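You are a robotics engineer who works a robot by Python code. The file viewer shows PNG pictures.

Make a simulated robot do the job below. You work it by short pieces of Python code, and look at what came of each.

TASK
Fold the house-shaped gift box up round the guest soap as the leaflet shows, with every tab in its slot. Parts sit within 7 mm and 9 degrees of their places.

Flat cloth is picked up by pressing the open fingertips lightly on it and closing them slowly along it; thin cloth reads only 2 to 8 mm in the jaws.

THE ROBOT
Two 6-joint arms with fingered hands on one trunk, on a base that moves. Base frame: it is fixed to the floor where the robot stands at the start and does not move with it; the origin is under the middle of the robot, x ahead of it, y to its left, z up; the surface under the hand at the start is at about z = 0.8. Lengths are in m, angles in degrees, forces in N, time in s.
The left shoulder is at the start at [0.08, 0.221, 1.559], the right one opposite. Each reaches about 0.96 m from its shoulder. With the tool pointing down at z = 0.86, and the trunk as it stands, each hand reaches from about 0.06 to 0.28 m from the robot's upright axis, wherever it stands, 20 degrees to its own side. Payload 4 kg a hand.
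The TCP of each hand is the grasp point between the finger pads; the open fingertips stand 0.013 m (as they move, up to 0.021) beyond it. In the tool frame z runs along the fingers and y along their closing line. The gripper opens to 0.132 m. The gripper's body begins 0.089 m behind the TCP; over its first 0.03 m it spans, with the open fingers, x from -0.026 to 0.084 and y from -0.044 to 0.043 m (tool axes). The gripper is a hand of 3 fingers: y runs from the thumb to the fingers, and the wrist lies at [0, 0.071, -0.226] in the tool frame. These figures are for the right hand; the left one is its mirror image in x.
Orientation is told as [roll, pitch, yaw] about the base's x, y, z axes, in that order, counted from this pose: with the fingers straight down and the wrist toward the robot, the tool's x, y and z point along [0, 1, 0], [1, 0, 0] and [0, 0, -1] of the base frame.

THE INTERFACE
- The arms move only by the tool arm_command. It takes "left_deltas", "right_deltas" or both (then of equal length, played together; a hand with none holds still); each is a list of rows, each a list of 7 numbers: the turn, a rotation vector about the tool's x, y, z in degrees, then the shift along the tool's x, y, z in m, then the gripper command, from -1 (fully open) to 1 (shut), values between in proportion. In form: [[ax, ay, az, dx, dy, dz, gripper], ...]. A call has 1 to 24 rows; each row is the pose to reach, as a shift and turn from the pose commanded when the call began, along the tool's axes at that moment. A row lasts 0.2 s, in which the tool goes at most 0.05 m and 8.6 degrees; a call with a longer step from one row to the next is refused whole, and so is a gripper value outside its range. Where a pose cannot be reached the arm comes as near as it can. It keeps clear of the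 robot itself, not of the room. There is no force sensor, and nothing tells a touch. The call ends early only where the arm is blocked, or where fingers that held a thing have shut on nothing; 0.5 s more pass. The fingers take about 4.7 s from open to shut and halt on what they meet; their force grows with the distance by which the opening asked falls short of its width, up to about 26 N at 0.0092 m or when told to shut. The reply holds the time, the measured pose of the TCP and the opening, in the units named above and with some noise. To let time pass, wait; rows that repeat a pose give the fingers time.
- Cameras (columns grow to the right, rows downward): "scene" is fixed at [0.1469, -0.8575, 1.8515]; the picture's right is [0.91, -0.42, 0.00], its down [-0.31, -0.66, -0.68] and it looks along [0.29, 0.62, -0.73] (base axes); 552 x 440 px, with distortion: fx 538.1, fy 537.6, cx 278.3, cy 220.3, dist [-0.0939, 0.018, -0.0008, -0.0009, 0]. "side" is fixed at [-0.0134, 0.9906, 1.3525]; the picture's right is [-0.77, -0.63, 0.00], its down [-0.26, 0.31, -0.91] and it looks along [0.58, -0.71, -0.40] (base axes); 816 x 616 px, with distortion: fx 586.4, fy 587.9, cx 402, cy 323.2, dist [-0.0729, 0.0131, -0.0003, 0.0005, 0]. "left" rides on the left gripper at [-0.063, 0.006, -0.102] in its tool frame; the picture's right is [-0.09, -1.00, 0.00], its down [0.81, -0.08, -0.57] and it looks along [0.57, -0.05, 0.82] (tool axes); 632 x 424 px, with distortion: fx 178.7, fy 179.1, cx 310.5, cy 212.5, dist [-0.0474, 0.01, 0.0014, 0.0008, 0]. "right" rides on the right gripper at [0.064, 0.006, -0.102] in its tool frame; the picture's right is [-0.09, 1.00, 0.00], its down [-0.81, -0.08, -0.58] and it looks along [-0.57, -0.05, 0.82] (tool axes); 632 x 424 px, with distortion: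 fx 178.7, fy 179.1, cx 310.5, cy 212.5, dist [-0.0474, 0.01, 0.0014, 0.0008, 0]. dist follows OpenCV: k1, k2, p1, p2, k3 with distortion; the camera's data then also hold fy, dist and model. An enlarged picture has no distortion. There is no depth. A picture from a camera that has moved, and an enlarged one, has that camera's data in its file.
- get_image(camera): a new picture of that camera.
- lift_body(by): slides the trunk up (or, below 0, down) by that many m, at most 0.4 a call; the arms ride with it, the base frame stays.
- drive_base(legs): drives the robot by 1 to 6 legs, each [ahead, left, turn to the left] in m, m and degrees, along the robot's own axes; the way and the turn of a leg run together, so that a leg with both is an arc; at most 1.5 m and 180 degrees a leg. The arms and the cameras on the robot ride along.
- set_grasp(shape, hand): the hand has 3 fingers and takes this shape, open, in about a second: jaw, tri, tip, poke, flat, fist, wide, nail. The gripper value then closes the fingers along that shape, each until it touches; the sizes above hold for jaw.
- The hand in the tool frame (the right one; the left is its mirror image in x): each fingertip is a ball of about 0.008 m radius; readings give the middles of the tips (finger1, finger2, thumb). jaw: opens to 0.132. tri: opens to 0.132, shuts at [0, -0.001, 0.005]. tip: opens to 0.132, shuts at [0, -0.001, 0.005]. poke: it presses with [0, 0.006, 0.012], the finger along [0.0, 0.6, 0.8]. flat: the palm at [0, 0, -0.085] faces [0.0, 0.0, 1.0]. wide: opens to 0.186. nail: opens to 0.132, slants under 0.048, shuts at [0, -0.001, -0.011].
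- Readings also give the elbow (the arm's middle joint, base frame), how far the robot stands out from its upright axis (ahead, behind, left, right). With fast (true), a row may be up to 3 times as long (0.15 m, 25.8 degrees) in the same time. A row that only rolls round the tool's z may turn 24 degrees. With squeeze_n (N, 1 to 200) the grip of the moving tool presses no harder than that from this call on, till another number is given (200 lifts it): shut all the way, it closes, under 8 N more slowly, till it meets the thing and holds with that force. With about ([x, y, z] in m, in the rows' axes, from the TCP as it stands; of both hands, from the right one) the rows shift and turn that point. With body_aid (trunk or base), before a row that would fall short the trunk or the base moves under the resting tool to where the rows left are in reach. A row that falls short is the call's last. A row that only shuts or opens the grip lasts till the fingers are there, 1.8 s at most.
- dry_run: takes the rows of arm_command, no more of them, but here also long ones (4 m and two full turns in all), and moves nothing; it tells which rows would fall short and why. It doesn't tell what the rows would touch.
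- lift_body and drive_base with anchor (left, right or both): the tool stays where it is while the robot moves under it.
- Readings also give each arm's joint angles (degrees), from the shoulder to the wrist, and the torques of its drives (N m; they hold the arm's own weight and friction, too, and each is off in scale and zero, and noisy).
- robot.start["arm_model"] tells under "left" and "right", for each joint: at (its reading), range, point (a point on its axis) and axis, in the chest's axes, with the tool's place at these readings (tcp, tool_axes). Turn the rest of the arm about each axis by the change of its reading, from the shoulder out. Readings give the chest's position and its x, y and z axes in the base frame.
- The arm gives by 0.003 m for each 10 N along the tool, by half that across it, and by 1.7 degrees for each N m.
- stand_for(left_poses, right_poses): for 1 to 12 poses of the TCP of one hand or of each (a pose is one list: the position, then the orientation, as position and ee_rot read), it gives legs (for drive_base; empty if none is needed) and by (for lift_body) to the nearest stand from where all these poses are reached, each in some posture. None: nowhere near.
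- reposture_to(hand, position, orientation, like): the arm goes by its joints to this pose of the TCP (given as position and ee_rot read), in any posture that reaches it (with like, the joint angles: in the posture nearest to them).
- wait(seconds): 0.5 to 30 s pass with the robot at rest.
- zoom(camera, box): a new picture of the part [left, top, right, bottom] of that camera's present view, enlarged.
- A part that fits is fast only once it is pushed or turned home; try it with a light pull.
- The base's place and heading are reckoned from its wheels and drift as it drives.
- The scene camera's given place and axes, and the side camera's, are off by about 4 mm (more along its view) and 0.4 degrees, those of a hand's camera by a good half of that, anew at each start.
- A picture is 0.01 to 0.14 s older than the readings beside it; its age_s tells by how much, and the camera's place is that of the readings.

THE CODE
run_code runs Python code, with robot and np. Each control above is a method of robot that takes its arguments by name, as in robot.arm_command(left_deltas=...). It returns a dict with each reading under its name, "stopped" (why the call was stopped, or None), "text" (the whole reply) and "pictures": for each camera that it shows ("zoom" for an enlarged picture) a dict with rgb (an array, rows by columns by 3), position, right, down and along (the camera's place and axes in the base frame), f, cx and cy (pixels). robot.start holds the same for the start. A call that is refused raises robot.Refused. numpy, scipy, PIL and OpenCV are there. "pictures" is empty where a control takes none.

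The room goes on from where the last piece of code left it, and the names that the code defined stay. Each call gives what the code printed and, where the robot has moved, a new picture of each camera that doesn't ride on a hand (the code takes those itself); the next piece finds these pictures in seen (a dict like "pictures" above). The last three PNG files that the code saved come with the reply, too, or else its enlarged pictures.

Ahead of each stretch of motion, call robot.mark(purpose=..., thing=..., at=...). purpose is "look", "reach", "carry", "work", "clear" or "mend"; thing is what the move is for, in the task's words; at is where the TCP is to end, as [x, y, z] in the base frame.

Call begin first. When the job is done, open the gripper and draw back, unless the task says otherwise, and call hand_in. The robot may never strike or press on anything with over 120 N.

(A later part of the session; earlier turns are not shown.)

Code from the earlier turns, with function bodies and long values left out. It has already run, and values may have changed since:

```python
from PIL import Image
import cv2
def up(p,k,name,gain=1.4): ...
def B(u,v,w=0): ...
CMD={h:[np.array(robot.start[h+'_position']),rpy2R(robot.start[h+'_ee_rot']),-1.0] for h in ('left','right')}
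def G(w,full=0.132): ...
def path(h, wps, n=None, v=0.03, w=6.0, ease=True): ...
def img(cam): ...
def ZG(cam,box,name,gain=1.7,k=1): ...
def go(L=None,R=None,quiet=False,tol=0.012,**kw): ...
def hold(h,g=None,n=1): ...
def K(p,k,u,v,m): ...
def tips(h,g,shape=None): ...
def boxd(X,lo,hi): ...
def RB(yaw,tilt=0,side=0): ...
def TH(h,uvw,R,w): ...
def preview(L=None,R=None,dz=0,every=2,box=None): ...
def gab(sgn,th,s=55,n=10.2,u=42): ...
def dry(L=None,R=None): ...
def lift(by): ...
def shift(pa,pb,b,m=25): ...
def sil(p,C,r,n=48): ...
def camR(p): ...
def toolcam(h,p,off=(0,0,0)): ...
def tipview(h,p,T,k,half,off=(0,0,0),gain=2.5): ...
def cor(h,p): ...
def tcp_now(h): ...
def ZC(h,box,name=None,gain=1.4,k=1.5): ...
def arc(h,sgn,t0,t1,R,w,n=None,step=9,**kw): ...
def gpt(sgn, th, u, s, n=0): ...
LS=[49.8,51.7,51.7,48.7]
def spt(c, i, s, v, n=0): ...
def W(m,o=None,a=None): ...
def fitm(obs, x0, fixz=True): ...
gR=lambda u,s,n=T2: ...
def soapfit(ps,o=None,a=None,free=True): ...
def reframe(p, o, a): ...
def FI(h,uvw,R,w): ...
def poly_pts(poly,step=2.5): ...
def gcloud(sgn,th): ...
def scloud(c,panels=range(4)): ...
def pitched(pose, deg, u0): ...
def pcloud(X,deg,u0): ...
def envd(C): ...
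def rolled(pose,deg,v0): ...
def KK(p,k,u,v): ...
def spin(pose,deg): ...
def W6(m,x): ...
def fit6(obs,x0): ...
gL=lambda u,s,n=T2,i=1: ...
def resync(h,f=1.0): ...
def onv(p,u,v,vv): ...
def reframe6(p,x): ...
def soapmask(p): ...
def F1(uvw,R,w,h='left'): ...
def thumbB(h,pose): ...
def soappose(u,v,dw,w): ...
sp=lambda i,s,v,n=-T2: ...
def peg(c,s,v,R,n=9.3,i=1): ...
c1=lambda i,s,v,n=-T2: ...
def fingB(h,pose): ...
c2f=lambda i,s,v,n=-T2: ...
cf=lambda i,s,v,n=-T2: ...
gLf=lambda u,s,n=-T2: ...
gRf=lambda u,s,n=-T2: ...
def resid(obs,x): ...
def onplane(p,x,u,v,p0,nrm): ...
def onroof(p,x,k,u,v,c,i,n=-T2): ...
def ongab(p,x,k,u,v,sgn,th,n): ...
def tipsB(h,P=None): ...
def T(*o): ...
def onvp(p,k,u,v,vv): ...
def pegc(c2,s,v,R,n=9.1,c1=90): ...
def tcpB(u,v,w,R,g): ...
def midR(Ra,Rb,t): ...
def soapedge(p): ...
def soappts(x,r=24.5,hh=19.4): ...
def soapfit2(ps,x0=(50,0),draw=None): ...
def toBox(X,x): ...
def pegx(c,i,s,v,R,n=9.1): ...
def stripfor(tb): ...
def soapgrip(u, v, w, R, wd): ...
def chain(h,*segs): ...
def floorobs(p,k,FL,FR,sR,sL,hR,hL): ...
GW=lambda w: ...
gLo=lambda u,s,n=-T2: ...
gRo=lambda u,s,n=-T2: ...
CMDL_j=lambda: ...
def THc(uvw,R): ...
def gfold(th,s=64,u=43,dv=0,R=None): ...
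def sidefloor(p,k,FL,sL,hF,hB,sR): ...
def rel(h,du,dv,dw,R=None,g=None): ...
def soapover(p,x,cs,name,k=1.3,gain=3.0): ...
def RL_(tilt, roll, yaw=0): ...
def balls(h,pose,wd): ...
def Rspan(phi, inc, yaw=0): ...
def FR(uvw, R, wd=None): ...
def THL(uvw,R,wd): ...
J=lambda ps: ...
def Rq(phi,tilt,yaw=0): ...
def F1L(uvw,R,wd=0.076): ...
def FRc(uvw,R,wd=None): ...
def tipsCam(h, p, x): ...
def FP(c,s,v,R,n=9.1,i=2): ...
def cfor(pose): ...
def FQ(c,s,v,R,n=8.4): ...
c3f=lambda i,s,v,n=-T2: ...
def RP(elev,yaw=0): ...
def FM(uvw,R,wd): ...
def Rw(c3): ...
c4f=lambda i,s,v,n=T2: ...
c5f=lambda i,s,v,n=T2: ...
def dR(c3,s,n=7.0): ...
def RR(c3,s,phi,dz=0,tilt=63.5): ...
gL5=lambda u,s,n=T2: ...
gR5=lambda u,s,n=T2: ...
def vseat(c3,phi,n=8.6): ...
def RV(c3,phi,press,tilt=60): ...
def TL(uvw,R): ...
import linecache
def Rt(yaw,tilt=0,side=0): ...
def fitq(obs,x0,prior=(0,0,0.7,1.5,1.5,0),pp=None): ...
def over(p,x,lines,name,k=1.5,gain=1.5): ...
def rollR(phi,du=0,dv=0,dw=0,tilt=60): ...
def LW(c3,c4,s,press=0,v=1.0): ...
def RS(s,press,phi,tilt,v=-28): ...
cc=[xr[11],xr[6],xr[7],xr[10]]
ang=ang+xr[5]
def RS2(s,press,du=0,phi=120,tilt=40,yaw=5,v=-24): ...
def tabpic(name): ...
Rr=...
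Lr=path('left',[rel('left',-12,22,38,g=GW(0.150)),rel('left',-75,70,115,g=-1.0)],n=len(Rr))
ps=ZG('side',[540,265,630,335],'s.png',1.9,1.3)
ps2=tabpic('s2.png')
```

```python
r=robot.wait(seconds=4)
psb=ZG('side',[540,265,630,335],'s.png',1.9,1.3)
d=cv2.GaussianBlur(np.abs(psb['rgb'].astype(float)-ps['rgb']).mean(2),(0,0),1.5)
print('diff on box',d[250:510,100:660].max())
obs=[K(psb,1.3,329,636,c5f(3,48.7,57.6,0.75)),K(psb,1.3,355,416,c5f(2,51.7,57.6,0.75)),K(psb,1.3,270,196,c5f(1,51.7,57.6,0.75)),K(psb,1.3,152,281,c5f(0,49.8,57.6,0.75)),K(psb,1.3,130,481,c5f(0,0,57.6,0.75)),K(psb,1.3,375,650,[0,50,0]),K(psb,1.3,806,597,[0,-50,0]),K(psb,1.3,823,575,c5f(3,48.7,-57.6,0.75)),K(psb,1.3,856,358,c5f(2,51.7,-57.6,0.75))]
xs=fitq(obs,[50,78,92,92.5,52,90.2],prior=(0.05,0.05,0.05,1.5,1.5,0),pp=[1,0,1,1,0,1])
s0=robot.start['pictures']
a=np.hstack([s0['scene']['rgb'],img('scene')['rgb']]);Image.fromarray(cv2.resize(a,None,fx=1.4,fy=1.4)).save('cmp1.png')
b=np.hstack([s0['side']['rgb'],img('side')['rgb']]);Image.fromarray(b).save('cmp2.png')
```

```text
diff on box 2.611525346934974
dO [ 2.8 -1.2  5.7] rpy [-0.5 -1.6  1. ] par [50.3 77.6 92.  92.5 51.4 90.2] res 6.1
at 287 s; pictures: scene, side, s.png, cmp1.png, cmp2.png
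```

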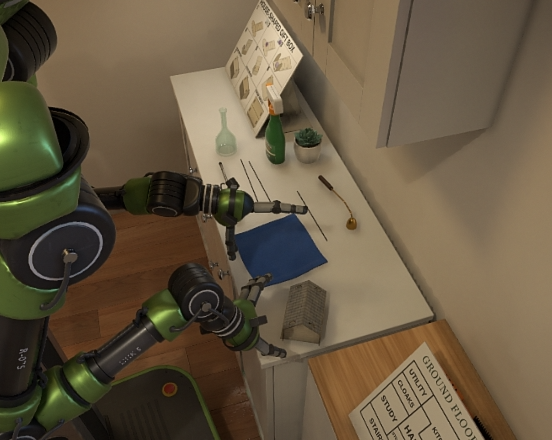

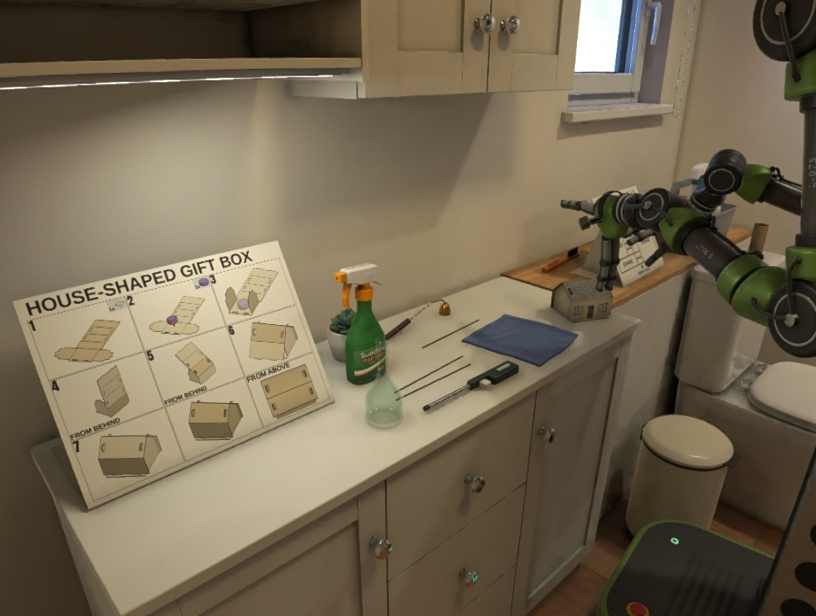

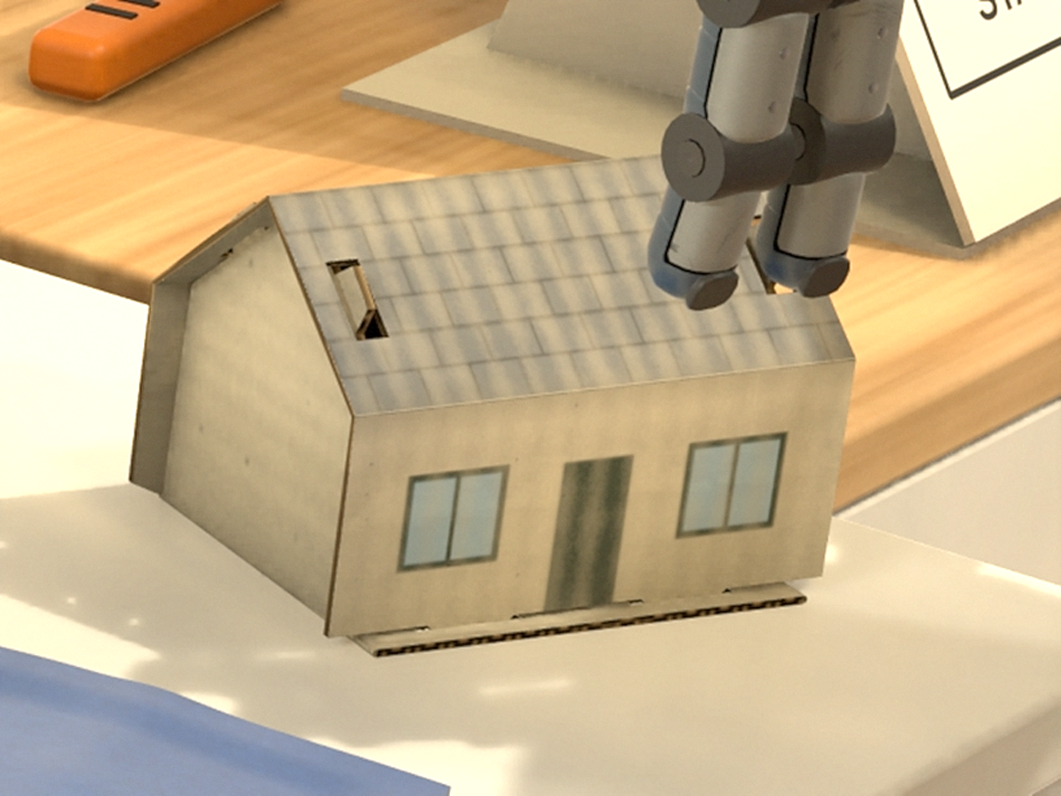

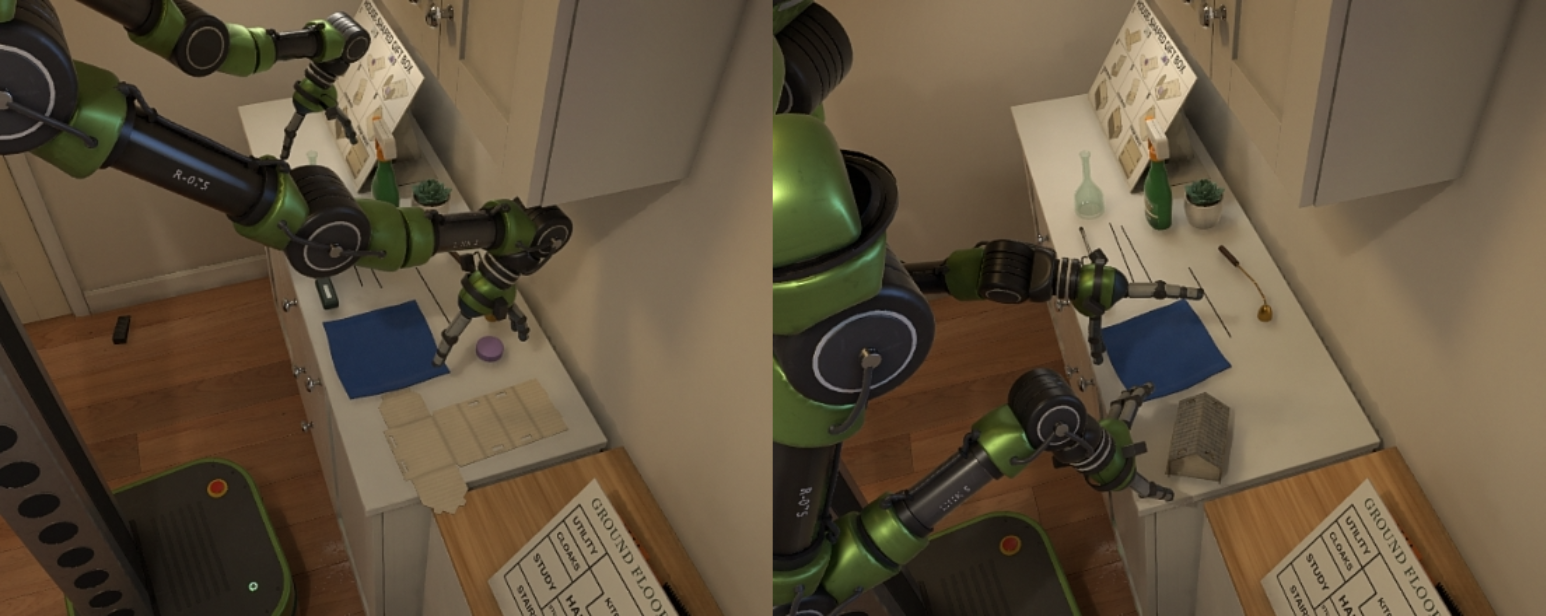

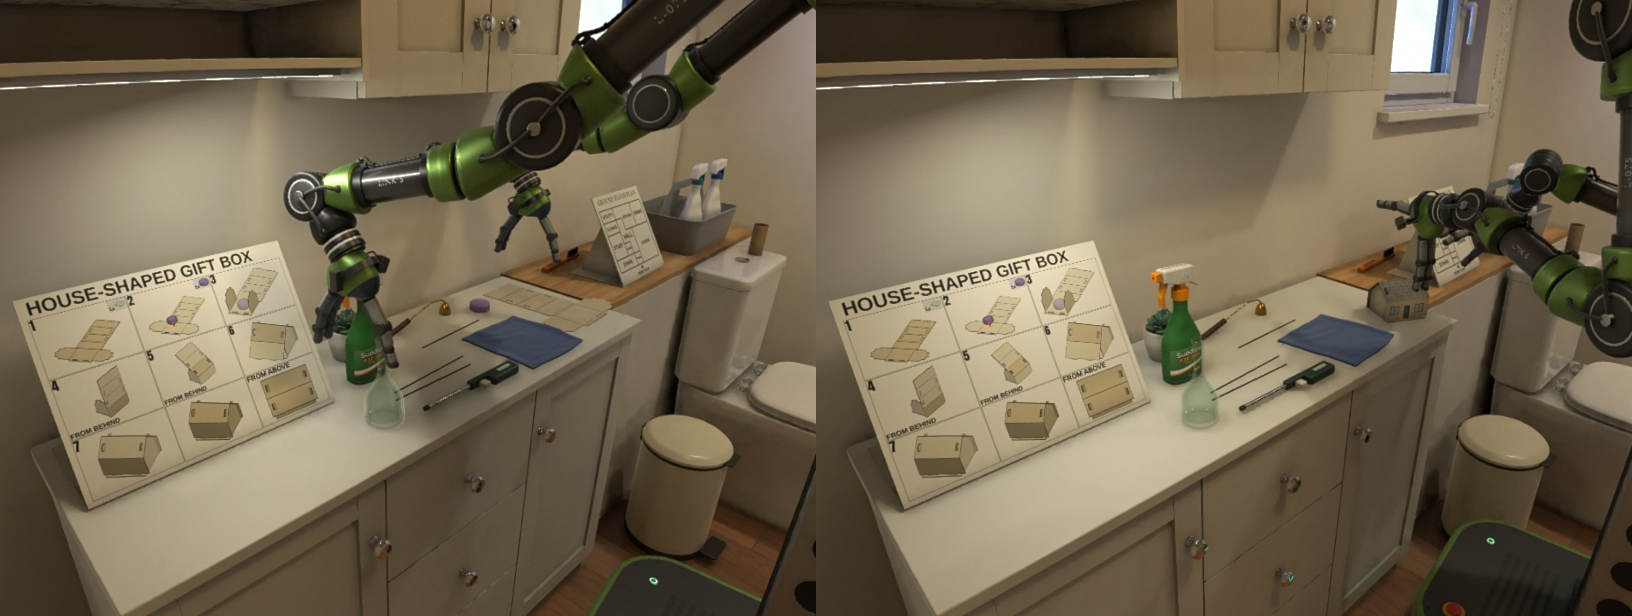

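```python
import re
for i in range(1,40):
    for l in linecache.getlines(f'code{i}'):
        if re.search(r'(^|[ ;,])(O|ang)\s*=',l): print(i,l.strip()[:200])
p0=s0['scene']
up({'rgb':p0['rgb'][260:380,255:420]},6,'st.png',1.5)
print({k:(v if k!='rgb' else None) for k,v in p0.items()})
pc=ZG('scene',[265,272,350,350],None)
obc=[K(pc,1.3,234,104,c5f(2,51.7,57.6)),K(pc,1.3,368,58,c5f(1,51.7,57.6)),K(pc,1.3,495,140,c5f(0,49.8,57.6)),K(pc,1.3,175,420,c5f(2,51.7,-57.6)),K(pc,1.3,318,381,c5f(1,51.7,-57.6)),K(pc,1.3,453,462,c5f(0,49.8,-57.6)),K(pc,1.3,445,543,c5f(0,0,-57.6)),K(pc,1.3,174,507,c5f(3,48.7,-57.6))]
xc=fitq(obc,[50,78,92,92.5,52,90.2],prior=(0.0,0.0,3,1.5,1.5,0),pp=[1,0,1,1,0,1])
print(B(*xc[:3]),ang+xc[5])
```

```text
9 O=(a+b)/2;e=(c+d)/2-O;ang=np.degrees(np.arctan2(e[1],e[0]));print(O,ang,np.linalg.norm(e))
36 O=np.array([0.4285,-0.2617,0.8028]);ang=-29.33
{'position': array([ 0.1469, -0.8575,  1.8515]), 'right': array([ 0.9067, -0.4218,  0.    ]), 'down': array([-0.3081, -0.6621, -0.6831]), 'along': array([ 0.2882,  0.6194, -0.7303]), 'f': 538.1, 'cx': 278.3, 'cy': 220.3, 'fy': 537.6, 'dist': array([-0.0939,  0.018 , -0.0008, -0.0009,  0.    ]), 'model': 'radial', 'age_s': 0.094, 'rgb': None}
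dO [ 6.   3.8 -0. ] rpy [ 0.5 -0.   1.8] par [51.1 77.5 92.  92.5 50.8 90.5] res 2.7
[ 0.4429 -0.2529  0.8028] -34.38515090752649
at 287 s; pictures: st.png
```

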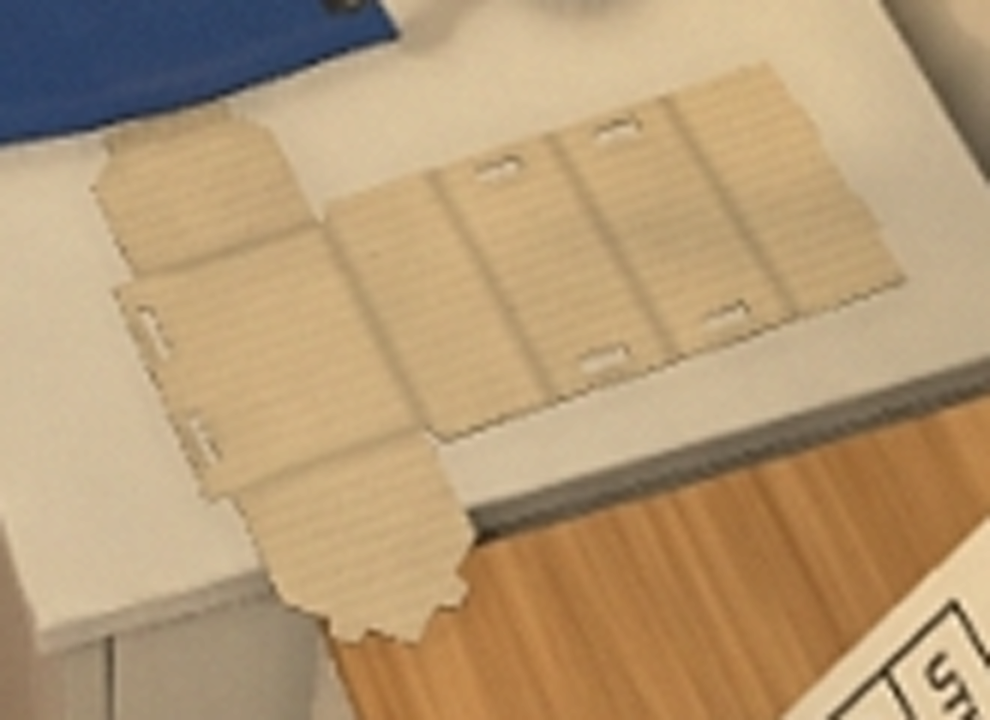

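```python
def K0(u,v,m): return (p0,255+(u+.5)/6-.5,260+(v+.5)/6-.5,m)
Lt=87+sum(LS)
ob0=[K0(113,288,[0,50,0]),K0(212,503,[0,-50,0]),K0(323,197,[87,57.6,0]),K0(443,441,[87,-57.6,0]),K0(767,60,[Lt,57.6,0]),K0(906,278,[Lt,-57.6,0])]
x0_=fitq(ob0,[0.],prior=(0.0,0.0,3,3,3,0),pp=[1])
c0=W6([43.5,0,0],x0_);c1_=W6([43.5,0,0],xc)
print(ang+x0_[5],ang+xc[5],c0,c1_,np.linalg.norm(c0-c1_))
```

```text
dO [  4.5 -12.9   0. ] rpy [ 0.1  0.  32.3] par [0.] res 1.4
-3.896059924800767 -34.38515090752649 [ 0.4752 -0.2684  0.8028] [ 0.4788 -0.2775  0.8028] 0.00969616246192708
at 287 s; pictures: none, as the robot has not moved
```

```python
O=B(4.0,1.5,0);ang=ang+1.6
pr=ZC('right',[200,120,440,330],'r.png',1.6)
Rn_=CMD['right'][1];tth=tips('right',-1.0)[0]
def THR(uvw): return (B(*uvw)-Rn_@tth,Rn_,-1.0)
print(balls('right',CMD['right'],0.132))
Rr=chain('right',([THR([66,-102,72]),THR([82,-74,47])],10,True),([THR([79,-36,47])],9,True))
preview(J(hold('left',n=len(Rr))),Rr,box=W(np.r_[scloud(cc),gcloud(1,92),gcloud(-1,92.5)]),every=2)
dry(None,Rr)
over(pr,np.zeros(6),[([spt(cc,i,LS[i],v,0.75) for i in range(4) for v in (-57.6,57.6)]+[[0,50,0],[0,-50,0]],(255,0,0))],'r.png')
```

```text
[[ -23.   -43.4  207.2]
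 [ -43.7  -44.7  195.2]
 [  20.7 -155.4  119.2]]
0 L[ 128.  -21.  -25. -159.] e0 R[141. -20. -85. -50.] e0 LR(100, fingp, fing) L((130.4), fing, counter) R((119.9), thumb, counter) sign176 boxL((121.1), fing) boxR((95.5), thumb)
2 L[ 128.  -21.  -25. -159.] e0 R[137. -20. -84. -50.] e0 LR(96, fingm, fing) L((130.4), fing, counter) R((101.8), thumb, ledge) sign162 boxL((121.1), fing) boxR((72.5), thumb)
4 L[ 128.  -21.  -25. -159.] e0 R[131. -20. -83. -49.] e0 LR(89, fing, fing) L((130.4), fing, counter) R((78.5), thumb, ledge) sign152 boxL((121.1), fing) boxR((50.0), thumb)
6 L[ 128.  -21.  -25. -159.] e0 R[126. -20. -82. -47.] e0 LR(88, fing, fing) L((130.4), fing, counter) R((58.9), thumb, ledge) sign149 boxL((121.1), fing) boxR((29.2), thumb)
8 L[ 128.  -21.  -25. -159.] e0 R[121. -21. -80. -45.] e0 LR(90, fing, fingm) L((130.4), fing, counter) R((42.6), thumb, counter) sign154 boxL((121.1), fing) boxR((10.6), thumb)
10 L[ 128.  -21.  -25. -159.] e0 R[120. -21. -80. -45.] e0 LR(89, fing, fingm) L((130.4), fing, counter) R((39.7), thumb, counter) sign156 boxL((121.1), fing) boxR((6.8), thumb)
12 L[ 128.  -21.  -25. -159.] e0 R[119. -22. -81. -44.] e0 LR(85, fing, fingm) L((130.4), fing, counter) R((39.5), thumb, counter) sign164 boxL((121.1), fing) boxR((-1.4), thumb)
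14 L[ 128.  -21.  -25. -159.] e0 R[118. -22. -82. -42.] e0 LR(80, body, wrist) L((130.4), fing, counter) R((39.5), thumb, counter) sign173 boxL((121.1), fing) boxR((-7.7), thumb)
16 L[ 128.  -21.  -25. -159.] e0 R[117. -23. -82. -41.] e0 LR(69, body, wrist) L((130.4), fing, counter) R((39.5), thumb, counter) sign182 boxL((121.1), fing) boxR((-7.7), thumb)
18 L[ 128.  -21.  -25. -159.] e0 R[116. -23. -83. -40.] e0 LR(64, body, wrist) L((130.4), fing, counter) R((39.5), thumb, counter) sign188 boxL((121.1), fing) boxR((-7.5), thumb)
at 287 s; pictures: scene, side, r.png
```

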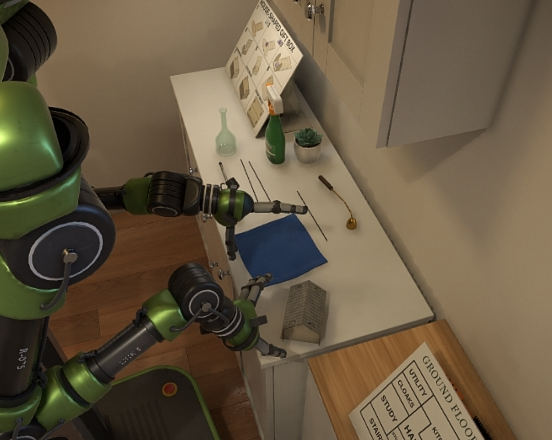

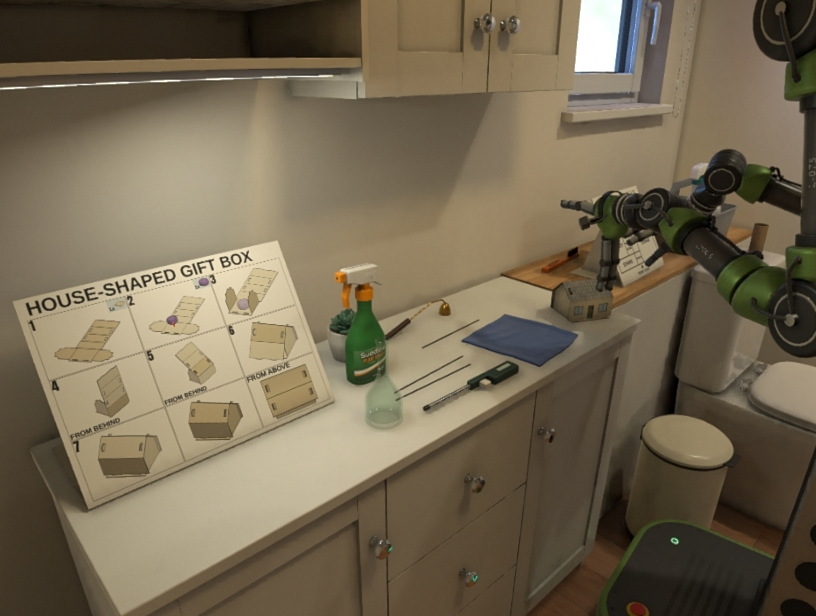

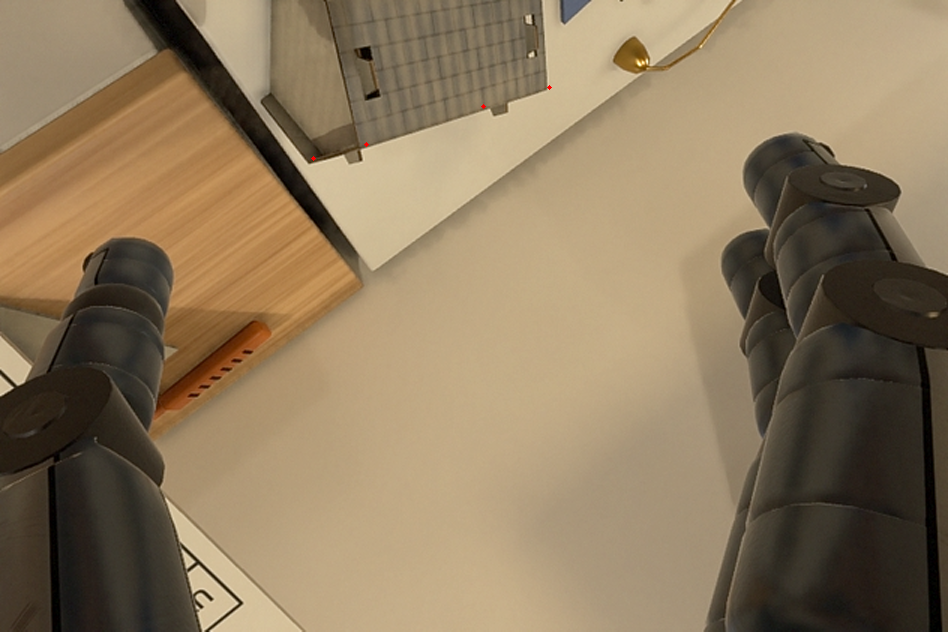

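```python
Rr=chain('right',([THR([66,-104,72]),THR([82.5,-77,46])],9,True),([THR([80,-37,46])],9,True))
robot.mark(purpose='mend',thing='gift box turned back from the counter edge',at=list(map(float,Rr[-1][0])))
r=go(None,Rr)
Rr=chain('right',([THR([78,-46,46.5])],2,False),([THR([66,-72,66]),THR([30,-140,130])],9,True))
dry(None,Rr)
robot.mark(purpose='clear',thing='gift box',at=list(map(float,Rr[-1][0])))
r=go(None,Rr)
ps=ZG('side',[530,265,620,335],'s.png',1.9,1.3)
pc=ZG('scene',[265,262,350,340],'c.png',1.9,1.3)
ps2=ZG('side',[564,305,610,330],'s2.png',1.9,1.3)
```

```text
NOTE ["right joints allow a turn about the tool's z of: [240.0, -110.0]"]
right [0.4927, -0.269, 0.8951] [-36.9, -33.9, 81.6] w 0.132 err mm [1.5 0.6 2.2] deg 0.15 
   q [-18.9, -14.5, 0.0, 116.5, -22.7, -82.4, -40.8] tq [-0.33, 4.15, -1.0, 8.33, -0.41, 0.27, 0.08] 
   tips [[0.012, 0.0746, 0.0053], [-0.0112, 0.0741, 0.0043], [0.0006, -0.0748, 0.0038]]
t 290.5 stopped None chest [0.0022, -0.1624, 1.4212]
NOTE ["right joints allow a turn about the tool's z of: [100.0, -90.0]"]
right [0.39, -0.3258, 0.9776] [-36.9, -33.9, 81.6] w 0.132 err mm [-1.5  0.2  0.7] deg 0.15 
   q [-11.8, -31.0, 0.0, 141.8, -19.9, -88.1, -50.3] tq [0.41, -1.89, -1.25, 8.55, -0.34, 0.4, 0.12] 
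   tips [[0.012, 0.0746, 0.0053], [-0.0112, 0.0741, 0.0043], [0.0006, -0.0748, 0.0038]]
t 293.1 stopped None chest [0.0008, -0.1636, 1.4214]
at 293 s; pictures: scene, side, s.png, c.png, s2.png
```

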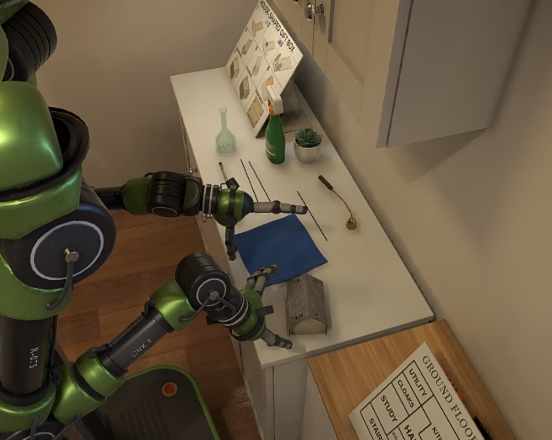

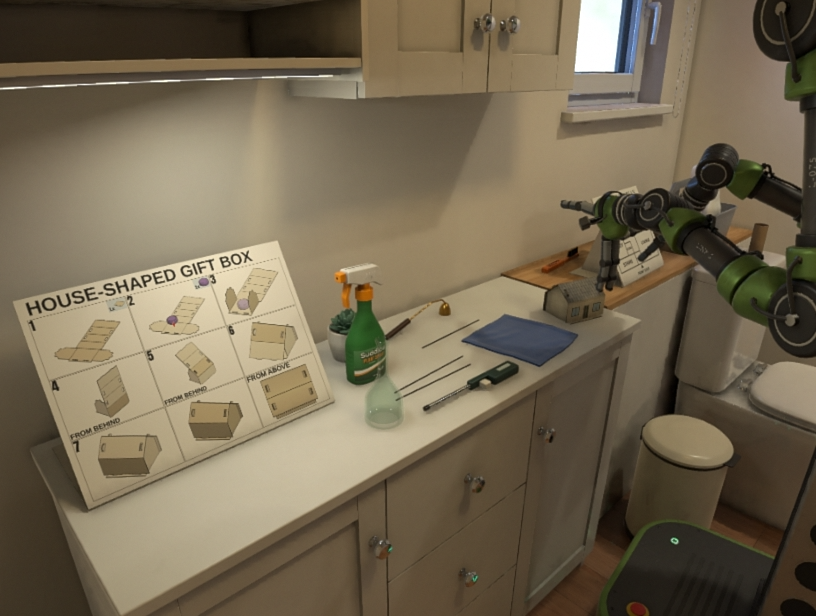

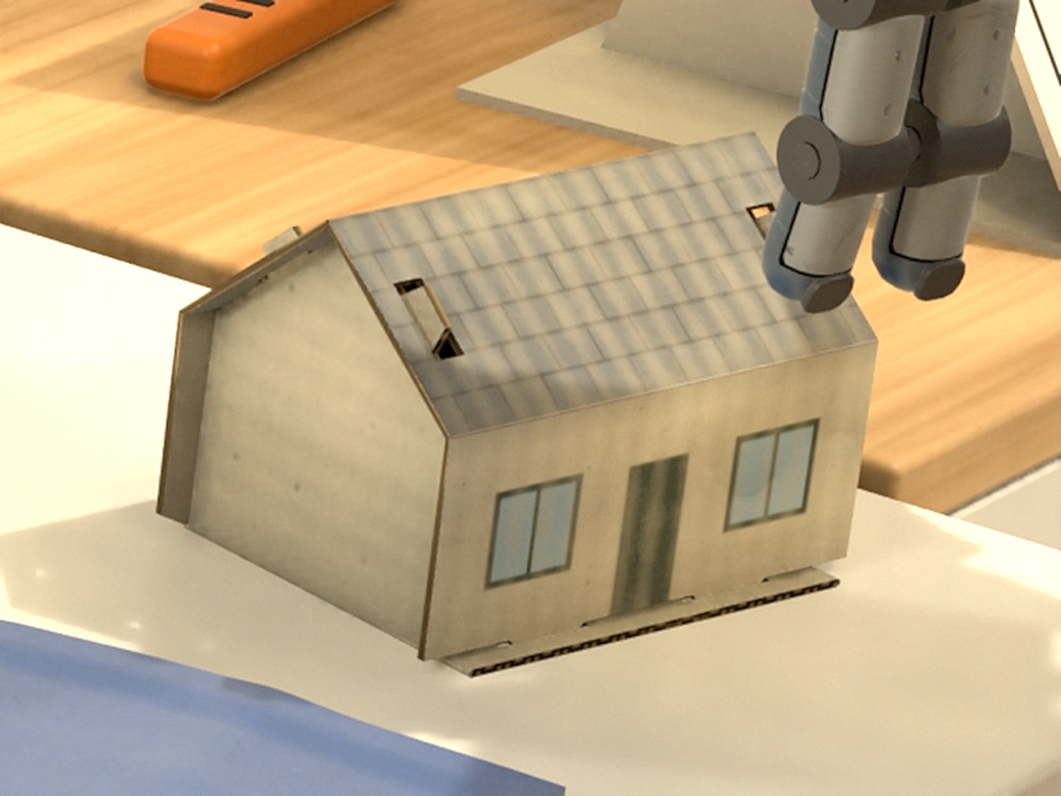

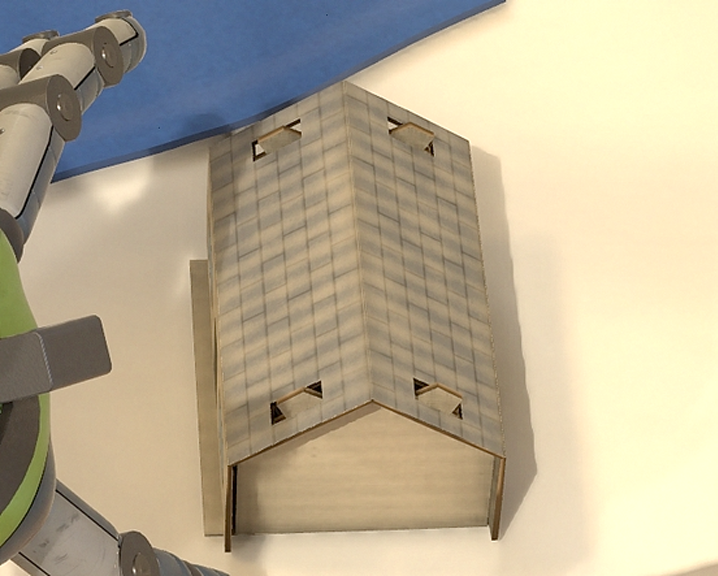

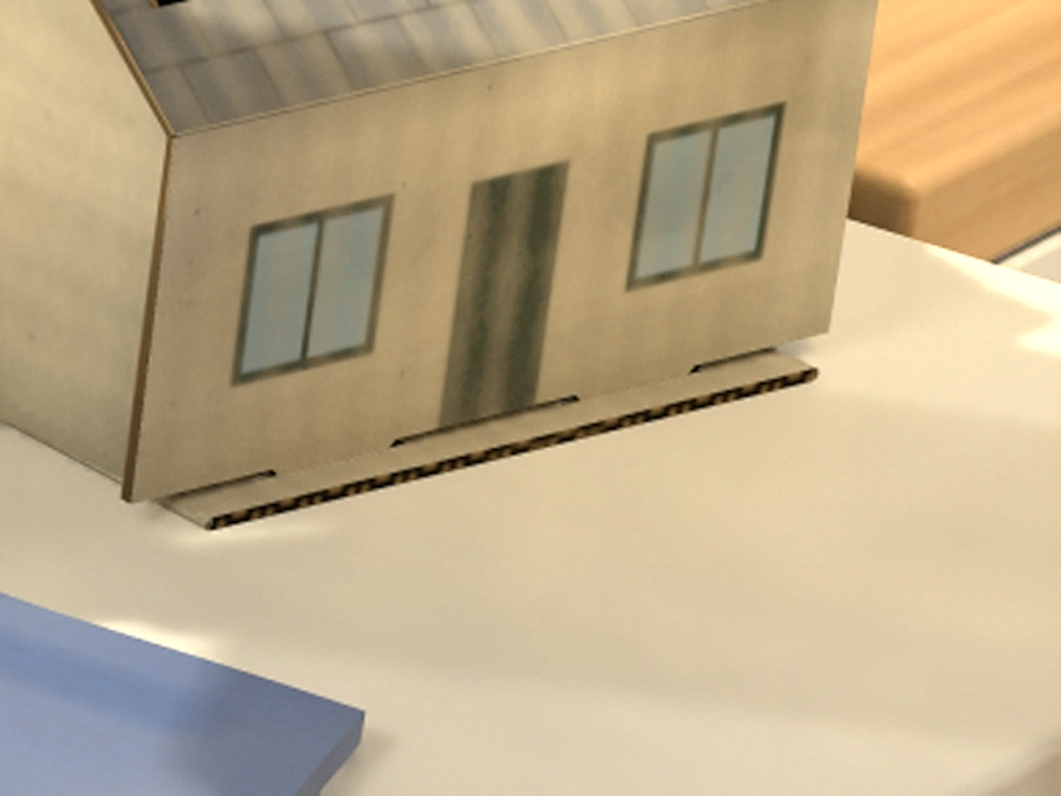

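```python
obc=[K(pc,1.3,210,142,c5f(2,51.7,57.6)),K(pc,1.3,343,79,c5f(1,51.7,57.6)),K(pc,1.3,470,141,c5f(0,49.8,57.6)),K(pc,1.3,228,465,c5f(2,51.7,-57.6)),K(pc,1.3,372,399,c5f(1,51.7,-57.6)),K(pc,1.3,506,457,c5f(0,49.8,-57.6)),K(pc,1.3,498,540,c5f(0,0,-57.6)),K(pc,1.3,224,551,c5f(3,48.7,-57.6)),K(pc,1.3,191,260,[0,50,0]),K(pc,1.3,204,534,[0,-50,0])]
xc=fitq(obc,[50,78,92,92.5,52,90.2],prior=(0.0,0.0,3,1.5,1.5,0),pp=[0,0,1,1,0,0])
print('turn',ang+xc[5]+3.9,'shift',np.linalg.norm(W6([43.5,0,0],xc)-c0))
```

```text
dO [ 4.4 11.2  0. ] rpy [ 0.5 -1.2 11.8] par [50.8 77.4 92.  92.5 51.2 89.2] res 2.7
turn -18.932310938264912 shift 0.015478494724345737
at 293 s; pictures: none, as the robot has not moved
```

Request:
hand_in()

```text
Handed in.
```

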